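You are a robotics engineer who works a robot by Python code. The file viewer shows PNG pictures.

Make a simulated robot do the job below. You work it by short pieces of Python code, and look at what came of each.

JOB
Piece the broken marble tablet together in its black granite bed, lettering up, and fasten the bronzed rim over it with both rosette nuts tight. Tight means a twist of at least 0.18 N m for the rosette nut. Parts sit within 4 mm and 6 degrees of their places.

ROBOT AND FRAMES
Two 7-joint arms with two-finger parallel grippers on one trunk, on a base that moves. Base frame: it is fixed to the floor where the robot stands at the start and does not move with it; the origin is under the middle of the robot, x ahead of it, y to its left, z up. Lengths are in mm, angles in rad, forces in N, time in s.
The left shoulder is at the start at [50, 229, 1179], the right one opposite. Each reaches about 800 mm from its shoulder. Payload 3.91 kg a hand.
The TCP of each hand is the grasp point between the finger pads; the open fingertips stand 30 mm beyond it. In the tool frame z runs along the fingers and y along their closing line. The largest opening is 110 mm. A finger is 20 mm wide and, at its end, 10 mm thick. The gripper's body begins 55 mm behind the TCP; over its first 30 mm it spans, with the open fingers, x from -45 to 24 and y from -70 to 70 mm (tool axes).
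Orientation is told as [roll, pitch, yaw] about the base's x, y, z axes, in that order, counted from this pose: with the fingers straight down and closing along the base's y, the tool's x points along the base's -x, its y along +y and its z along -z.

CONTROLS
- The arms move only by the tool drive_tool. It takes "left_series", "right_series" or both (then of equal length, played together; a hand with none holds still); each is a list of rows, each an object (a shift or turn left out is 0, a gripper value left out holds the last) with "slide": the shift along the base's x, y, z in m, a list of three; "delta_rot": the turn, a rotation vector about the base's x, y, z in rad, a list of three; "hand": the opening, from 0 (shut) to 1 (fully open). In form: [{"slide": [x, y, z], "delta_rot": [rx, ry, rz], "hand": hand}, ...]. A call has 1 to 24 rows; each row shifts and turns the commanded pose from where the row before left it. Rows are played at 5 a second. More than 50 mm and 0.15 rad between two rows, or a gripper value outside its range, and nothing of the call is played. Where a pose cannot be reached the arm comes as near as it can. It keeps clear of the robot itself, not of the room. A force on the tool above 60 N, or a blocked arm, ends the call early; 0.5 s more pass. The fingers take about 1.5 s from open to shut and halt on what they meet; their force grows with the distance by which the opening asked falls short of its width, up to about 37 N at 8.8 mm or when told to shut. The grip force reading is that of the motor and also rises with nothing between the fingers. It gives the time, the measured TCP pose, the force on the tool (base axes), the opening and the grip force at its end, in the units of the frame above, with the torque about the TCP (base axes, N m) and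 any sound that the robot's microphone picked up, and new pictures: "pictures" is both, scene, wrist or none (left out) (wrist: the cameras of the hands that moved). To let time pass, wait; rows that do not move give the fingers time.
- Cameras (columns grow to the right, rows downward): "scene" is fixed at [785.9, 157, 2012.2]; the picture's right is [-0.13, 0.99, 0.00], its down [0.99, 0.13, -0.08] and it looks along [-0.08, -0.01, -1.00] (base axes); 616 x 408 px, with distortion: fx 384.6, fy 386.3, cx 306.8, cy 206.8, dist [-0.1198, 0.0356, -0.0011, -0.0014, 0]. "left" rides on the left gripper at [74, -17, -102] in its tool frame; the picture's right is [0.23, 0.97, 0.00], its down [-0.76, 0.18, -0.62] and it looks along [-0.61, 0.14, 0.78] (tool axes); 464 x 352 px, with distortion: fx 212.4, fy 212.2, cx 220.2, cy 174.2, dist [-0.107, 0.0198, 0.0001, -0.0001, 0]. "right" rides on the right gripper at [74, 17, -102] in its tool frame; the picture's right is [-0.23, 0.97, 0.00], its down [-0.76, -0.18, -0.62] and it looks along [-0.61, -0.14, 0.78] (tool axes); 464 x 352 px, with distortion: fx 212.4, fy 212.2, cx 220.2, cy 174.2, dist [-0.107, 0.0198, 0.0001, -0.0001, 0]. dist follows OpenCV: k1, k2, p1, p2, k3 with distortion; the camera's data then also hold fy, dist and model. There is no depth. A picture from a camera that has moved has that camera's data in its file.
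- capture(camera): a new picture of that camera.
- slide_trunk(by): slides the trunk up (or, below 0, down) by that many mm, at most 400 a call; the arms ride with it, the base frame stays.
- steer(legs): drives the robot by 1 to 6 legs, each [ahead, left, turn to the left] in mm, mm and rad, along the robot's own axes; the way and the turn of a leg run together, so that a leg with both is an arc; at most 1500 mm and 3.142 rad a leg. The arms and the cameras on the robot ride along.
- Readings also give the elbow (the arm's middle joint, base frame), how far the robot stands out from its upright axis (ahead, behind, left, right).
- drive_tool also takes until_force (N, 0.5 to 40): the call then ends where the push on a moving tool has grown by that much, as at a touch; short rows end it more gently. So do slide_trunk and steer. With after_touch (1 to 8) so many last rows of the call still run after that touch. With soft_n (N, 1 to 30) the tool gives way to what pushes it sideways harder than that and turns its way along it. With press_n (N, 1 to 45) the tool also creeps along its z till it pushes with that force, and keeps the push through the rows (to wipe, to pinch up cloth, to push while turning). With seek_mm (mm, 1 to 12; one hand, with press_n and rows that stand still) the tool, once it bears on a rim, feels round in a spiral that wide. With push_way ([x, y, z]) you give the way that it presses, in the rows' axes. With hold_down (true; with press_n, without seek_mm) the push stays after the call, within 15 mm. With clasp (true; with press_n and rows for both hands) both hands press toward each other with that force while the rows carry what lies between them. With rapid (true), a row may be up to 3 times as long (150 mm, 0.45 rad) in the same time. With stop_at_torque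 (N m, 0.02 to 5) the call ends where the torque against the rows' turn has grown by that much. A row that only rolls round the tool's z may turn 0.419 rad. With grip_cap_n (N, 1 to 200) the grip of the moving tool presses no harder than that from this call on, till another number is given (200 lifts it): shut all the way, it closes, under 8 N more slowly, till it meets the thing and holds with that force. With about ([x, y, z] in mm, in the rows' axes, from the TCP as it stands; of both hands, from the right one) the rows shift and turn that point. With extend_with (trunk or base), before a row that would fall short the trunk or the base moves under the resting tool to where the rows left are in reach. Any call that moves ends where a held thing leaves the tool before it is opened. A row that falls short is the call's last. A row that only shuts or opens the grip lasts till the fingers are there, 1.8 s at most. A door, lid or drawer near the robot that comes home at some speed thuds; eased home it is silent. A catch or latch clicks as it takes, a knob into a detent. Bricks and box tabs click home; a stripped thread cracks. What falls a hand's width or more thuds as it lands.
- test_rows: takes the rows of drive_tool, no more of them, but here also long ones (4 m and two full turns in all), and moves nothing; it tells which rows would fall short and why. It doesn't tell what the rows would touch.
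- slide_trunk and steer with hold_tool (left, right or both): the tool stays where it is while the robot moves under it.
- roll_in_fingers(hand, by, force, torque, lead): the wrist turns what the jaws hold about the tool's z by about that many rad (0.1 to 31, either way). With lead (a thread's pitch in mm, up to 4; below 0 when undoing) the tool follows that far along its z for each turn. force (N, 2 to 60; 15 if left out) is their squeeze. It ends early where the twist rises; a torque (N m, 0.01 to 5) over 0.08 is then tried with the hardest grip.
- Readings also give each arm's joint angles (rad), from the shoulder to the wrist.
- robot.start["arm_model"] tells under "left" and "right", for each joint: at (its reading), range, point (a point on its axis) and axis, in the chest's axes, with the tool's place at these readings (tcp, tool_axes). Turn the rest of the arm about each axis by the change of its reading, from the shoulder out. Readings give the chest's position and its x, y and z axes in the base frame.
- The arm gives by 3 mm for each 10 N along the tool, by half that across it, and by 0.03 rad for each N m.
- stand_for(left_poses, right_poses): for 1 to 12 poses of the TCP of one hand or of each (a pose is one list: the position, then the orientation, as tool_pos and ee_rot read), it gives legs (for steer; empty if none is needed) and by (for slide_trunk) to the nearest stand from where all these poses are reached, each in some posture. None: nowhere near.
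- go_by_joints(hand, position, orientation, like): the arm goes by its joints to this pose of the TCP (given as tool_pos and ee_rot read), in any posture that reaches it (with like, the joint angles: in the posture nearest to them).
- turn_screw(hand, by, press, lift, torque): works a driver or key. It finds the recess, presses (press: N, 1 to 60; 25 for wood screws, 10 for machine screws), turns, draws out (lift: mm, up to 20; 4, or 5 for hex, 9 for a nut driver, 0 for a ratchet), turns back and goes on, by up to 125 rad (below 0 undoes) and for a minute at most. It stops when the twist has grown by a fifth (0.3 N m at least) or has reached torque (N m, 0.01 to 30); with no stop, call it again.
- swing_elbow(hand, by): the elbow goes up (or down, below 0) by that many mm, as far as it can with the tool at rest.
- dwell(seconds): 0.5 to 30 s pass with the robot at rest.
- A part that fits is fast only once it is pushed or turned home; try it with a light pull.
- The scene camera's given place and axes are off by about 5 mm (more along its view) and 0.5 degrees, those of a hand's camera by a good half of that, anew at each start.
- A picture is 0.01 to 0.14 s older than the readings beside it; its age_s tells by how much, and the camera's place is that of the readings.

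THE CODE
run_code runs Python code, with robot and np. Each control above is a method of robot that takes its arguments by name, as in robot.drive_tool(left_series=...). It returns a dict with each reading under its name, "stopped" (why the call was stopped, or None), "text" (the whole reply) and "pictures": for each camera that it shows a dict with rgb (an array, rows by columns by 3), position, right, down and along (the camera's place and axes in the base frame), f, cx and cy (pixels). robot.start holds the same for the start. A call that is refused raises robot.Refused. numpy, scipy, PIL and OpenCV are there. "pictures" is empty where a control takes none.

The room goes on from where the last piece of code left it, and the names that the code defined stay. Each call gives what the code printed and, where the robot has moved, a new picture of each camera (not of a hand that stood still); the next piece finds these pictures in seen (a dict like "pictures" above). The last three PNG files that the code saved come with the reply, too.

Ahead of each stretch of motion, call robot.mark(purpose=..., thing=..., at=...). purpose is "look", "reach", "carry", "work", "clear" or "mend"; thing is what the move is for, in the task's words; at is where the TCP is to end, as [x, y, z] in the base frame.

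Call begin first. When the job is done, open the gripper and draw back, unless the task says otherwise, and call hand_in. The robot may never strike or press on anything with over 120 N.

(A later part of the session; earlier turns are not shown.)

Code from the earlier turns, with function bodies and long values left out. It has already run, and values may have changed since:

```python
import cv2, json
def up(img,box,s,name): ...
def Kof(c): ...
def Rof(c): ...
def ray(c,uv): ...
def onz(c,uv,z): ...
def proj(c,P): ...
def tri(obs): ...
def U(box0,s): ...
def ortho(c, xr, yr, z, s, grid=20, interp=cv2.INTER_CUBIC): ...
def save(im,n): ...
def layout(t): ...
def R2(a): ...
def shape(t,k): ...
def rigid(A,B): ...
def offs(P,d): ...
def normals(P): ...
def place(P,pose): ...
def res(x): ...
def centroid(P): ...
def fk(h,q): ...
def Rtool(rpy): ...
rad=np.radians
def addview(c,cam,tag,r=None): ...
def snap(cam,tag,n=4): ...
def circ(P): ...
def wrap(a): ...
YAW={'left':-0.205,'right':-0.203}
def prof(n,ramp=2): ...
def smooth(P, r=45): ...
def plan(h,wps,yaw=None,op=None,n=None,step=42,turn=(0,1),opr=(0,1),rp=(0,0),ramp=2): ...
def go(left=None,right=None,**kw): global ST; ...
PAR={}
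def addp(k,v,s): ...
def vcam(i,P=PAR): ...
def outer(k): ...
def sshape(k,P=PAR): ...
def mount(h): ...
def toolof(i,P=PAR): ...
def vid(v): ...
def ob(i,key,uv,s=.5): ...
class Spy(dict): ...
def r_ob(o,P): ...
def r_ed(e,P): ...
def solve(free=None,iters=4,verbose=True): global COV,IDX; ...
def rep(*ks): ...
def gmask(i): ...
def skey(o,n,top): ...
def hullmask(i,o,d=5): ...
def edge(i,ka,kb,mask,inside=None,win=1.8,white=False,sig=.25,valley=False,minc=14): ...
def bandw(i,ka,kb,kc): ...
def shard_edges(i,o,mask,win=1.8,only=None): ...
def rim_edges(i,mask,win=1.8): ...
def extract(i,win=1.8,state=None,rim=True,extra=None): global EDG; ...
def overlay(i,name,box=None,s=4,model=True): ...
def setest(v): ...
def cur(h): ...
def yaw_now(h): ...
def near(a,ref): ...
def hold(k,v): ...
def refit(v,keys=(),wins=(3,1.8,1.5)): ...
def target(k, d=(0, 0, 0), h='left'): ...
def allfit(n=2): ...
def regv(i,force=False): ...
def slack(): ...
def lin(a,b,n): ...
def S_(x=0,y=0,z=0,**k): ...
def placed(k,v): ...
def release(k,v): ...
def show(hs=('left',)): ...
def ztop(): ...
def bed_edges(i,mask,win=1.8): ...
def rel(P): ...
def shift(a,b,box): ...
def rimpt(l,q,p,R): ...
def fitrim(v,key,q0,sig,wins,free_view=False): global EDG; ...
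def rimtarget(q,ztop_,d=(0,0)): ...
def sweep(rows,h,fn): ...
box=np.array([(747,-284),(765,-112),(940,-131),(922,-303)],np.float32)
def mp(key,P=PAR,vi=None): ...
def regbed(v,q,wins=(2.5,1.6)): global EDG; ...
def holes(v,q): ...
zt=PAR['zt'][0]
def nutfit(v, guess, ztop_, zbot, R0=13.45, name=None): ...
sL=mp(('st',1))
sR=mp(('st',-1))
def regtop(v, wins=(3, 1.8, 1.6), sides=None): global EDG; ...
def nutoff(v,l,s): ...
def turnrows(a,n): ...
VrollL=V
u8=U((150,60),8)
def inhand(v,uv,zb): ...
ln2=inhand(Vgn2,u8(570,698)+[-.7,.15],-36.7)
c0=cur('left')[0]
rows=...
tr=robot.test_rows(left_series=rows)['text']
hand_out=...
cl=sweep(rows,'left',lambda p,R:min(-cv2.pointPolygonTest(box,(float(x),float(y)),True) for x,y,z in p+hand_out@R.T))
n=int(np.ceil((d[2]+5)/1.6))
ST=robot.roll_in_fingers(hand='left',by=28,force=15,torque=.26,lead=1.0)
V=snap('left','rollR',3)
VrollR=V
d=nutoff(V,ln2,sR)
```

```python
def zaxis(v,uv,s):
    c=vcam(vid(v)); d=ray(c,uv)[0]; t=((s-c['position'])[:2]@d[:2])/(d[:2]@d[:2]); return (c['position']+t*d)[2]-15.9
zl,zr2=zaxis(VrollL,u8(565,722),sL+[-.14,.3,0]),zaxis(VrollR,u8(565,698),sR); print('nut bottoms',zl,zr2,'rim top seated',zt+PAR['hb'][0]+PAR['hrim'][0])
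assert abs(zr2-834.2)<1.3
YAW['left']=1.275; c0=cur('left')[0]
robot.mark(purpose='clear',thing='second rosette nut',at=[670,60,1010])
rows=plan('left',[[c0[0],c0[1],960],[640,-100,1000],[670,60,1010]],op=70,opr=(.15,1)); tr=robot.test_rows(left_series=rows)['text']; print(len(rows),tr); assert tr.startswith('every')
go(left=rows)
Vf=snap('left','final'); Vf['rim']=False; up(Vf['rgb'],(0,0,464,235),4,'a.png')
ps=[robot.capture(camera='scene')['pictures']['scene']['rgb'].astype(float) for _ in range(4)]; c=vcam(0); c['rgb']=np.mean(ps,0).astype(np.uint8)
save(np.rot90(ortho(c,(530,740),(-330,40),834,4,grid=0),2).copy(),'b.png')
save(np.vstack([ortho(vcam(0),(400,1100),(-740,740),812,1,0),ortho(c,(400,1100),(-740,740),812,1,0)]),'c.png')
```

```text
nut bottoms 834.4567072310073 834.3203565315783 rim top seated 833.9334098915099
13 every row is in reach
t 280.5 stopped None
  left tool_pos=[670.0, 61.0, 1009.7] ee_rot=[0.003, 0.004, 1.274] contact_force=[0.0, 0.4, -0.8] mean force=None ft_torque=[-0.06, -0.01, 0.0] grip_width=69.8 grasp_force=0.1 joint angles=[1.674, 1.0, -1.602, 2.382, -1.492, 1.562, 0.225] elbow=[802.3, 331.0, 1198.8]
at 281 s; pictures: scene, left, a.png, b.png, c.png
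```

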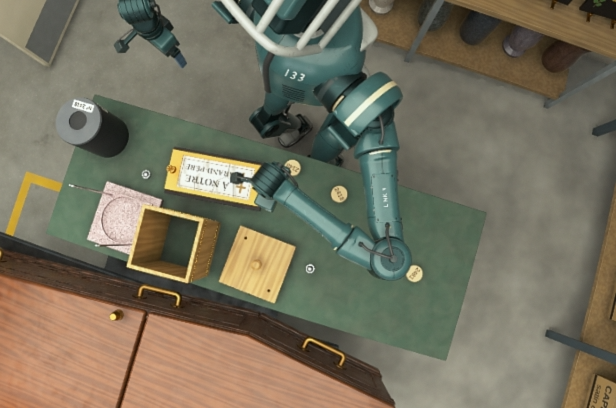

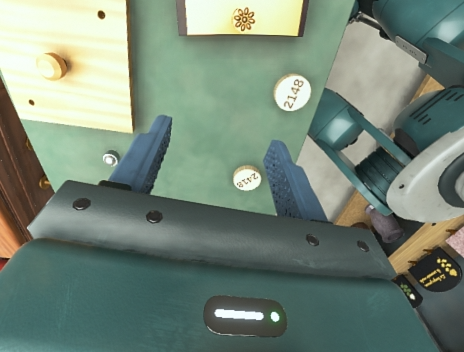

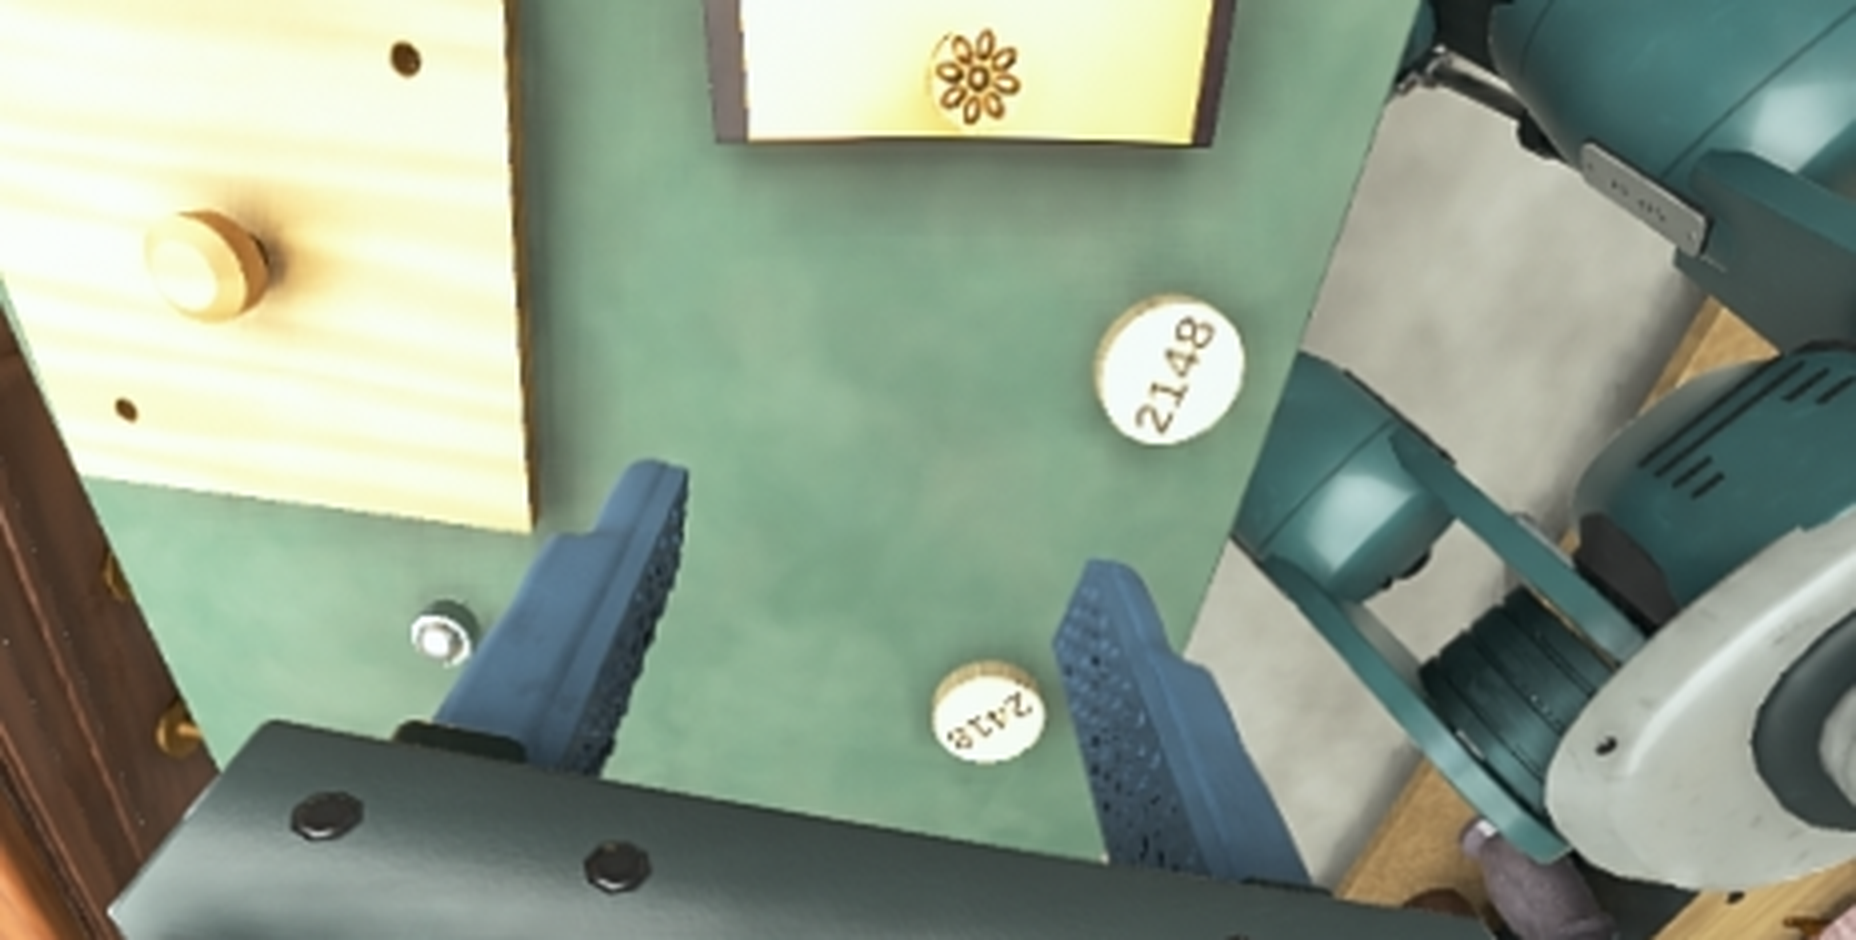

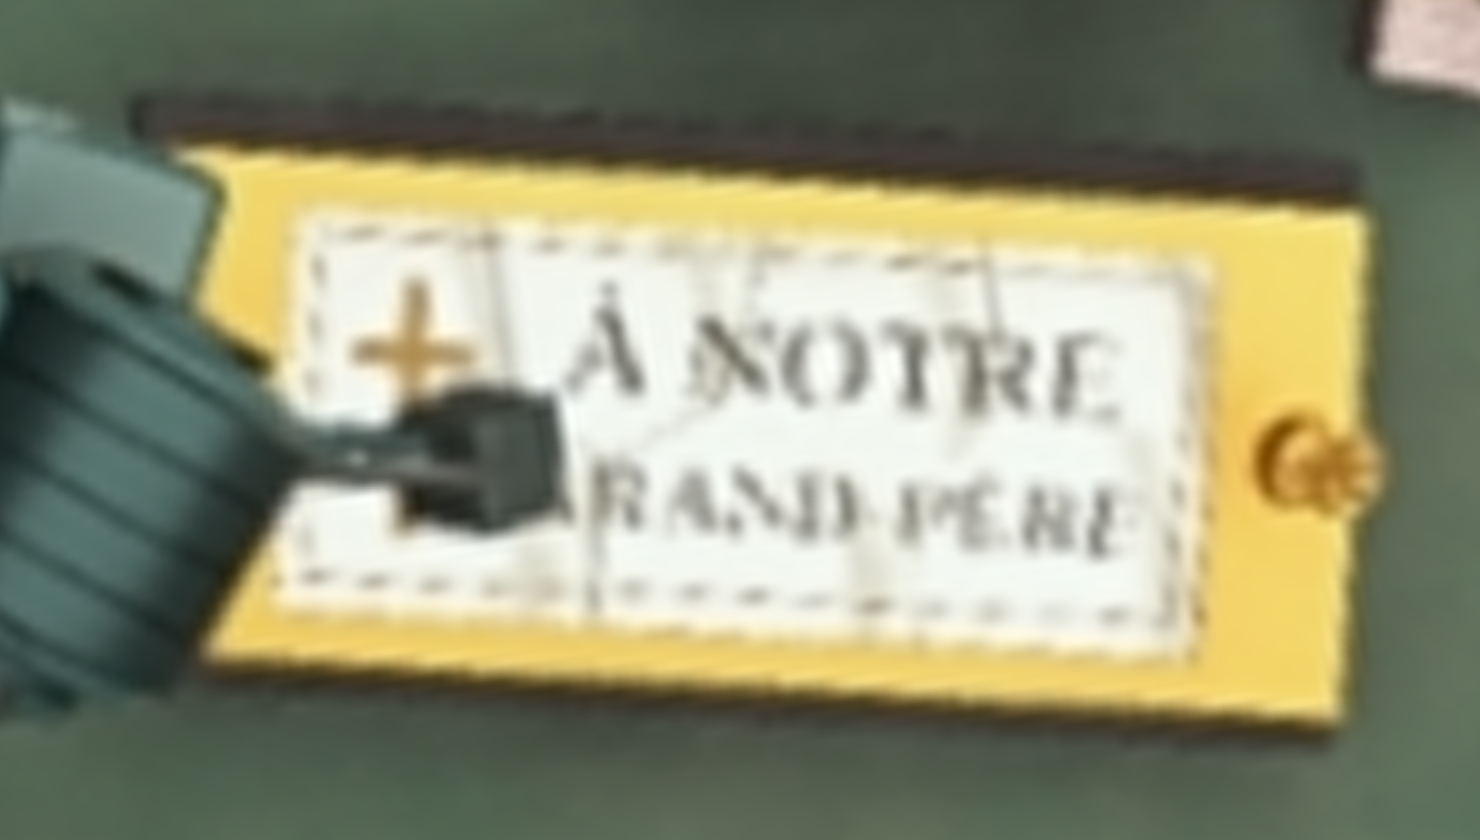

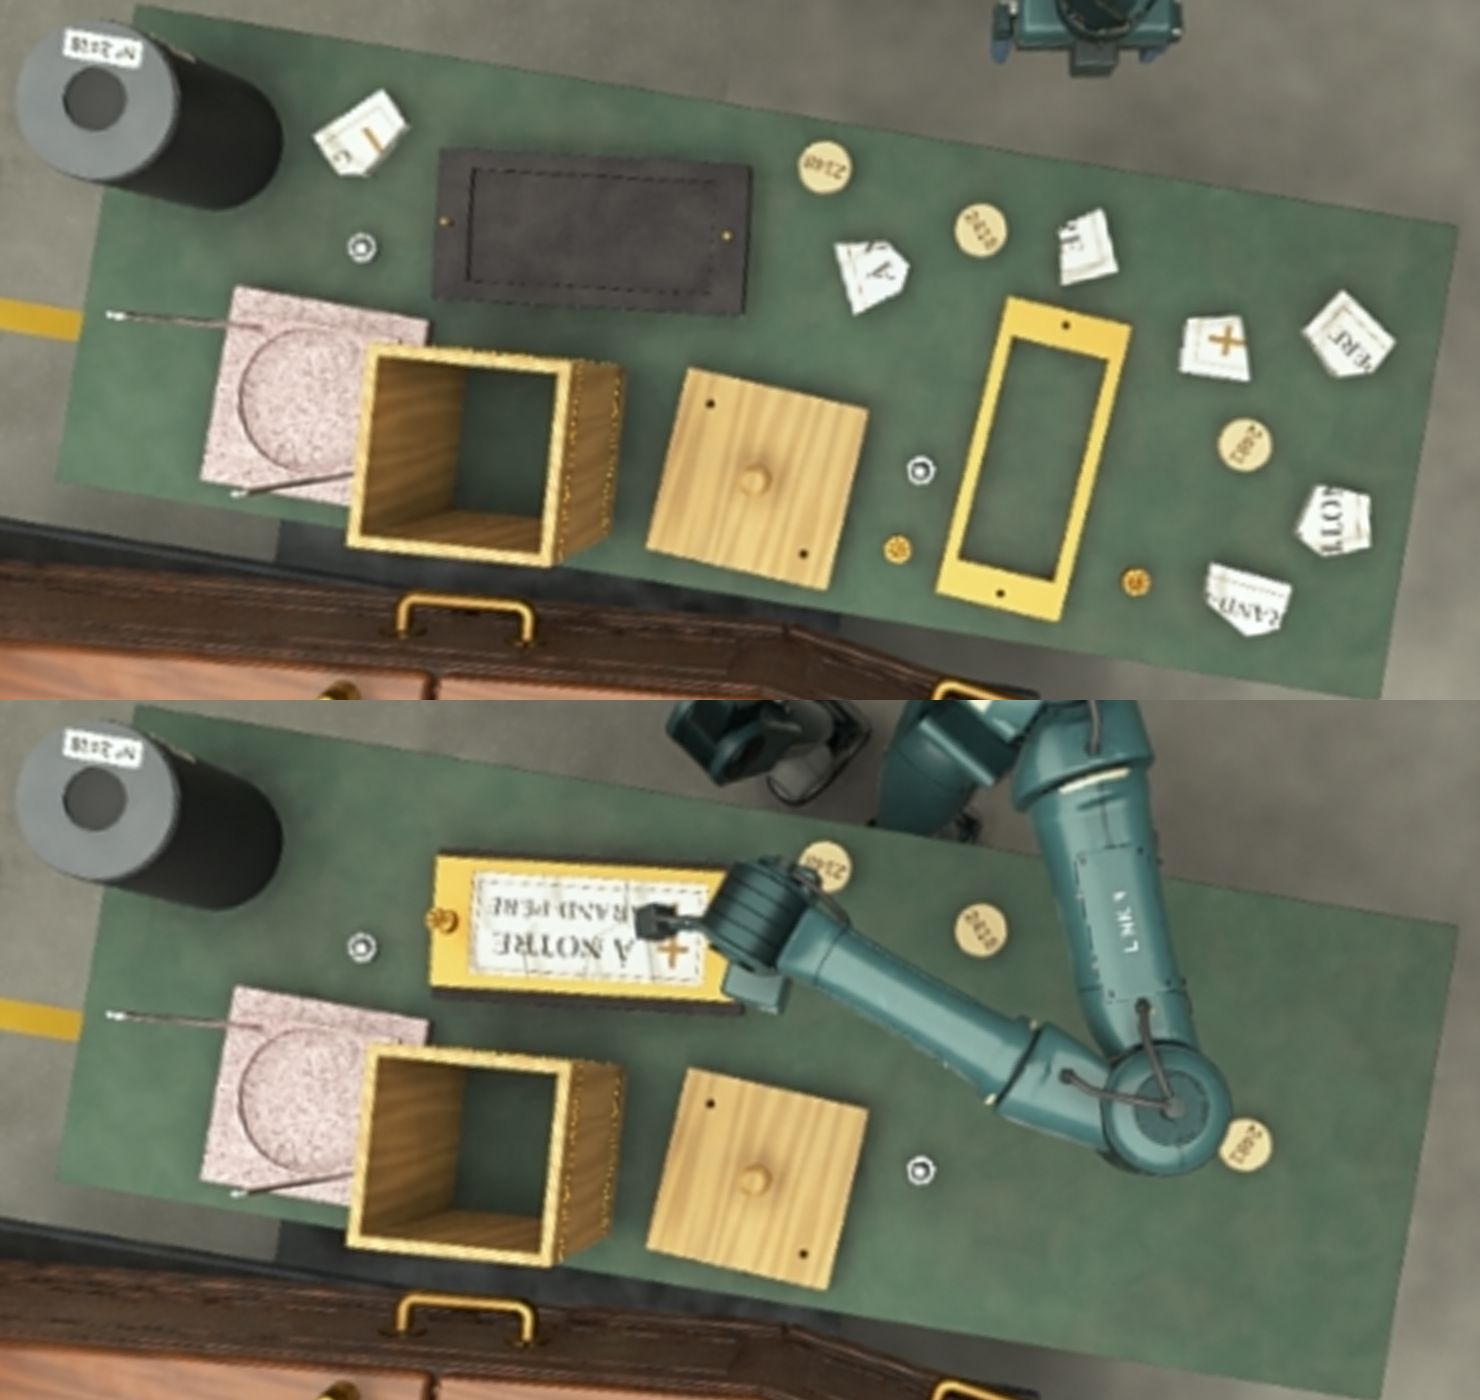

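Request:
hand_in()

```text
Handed in.
```

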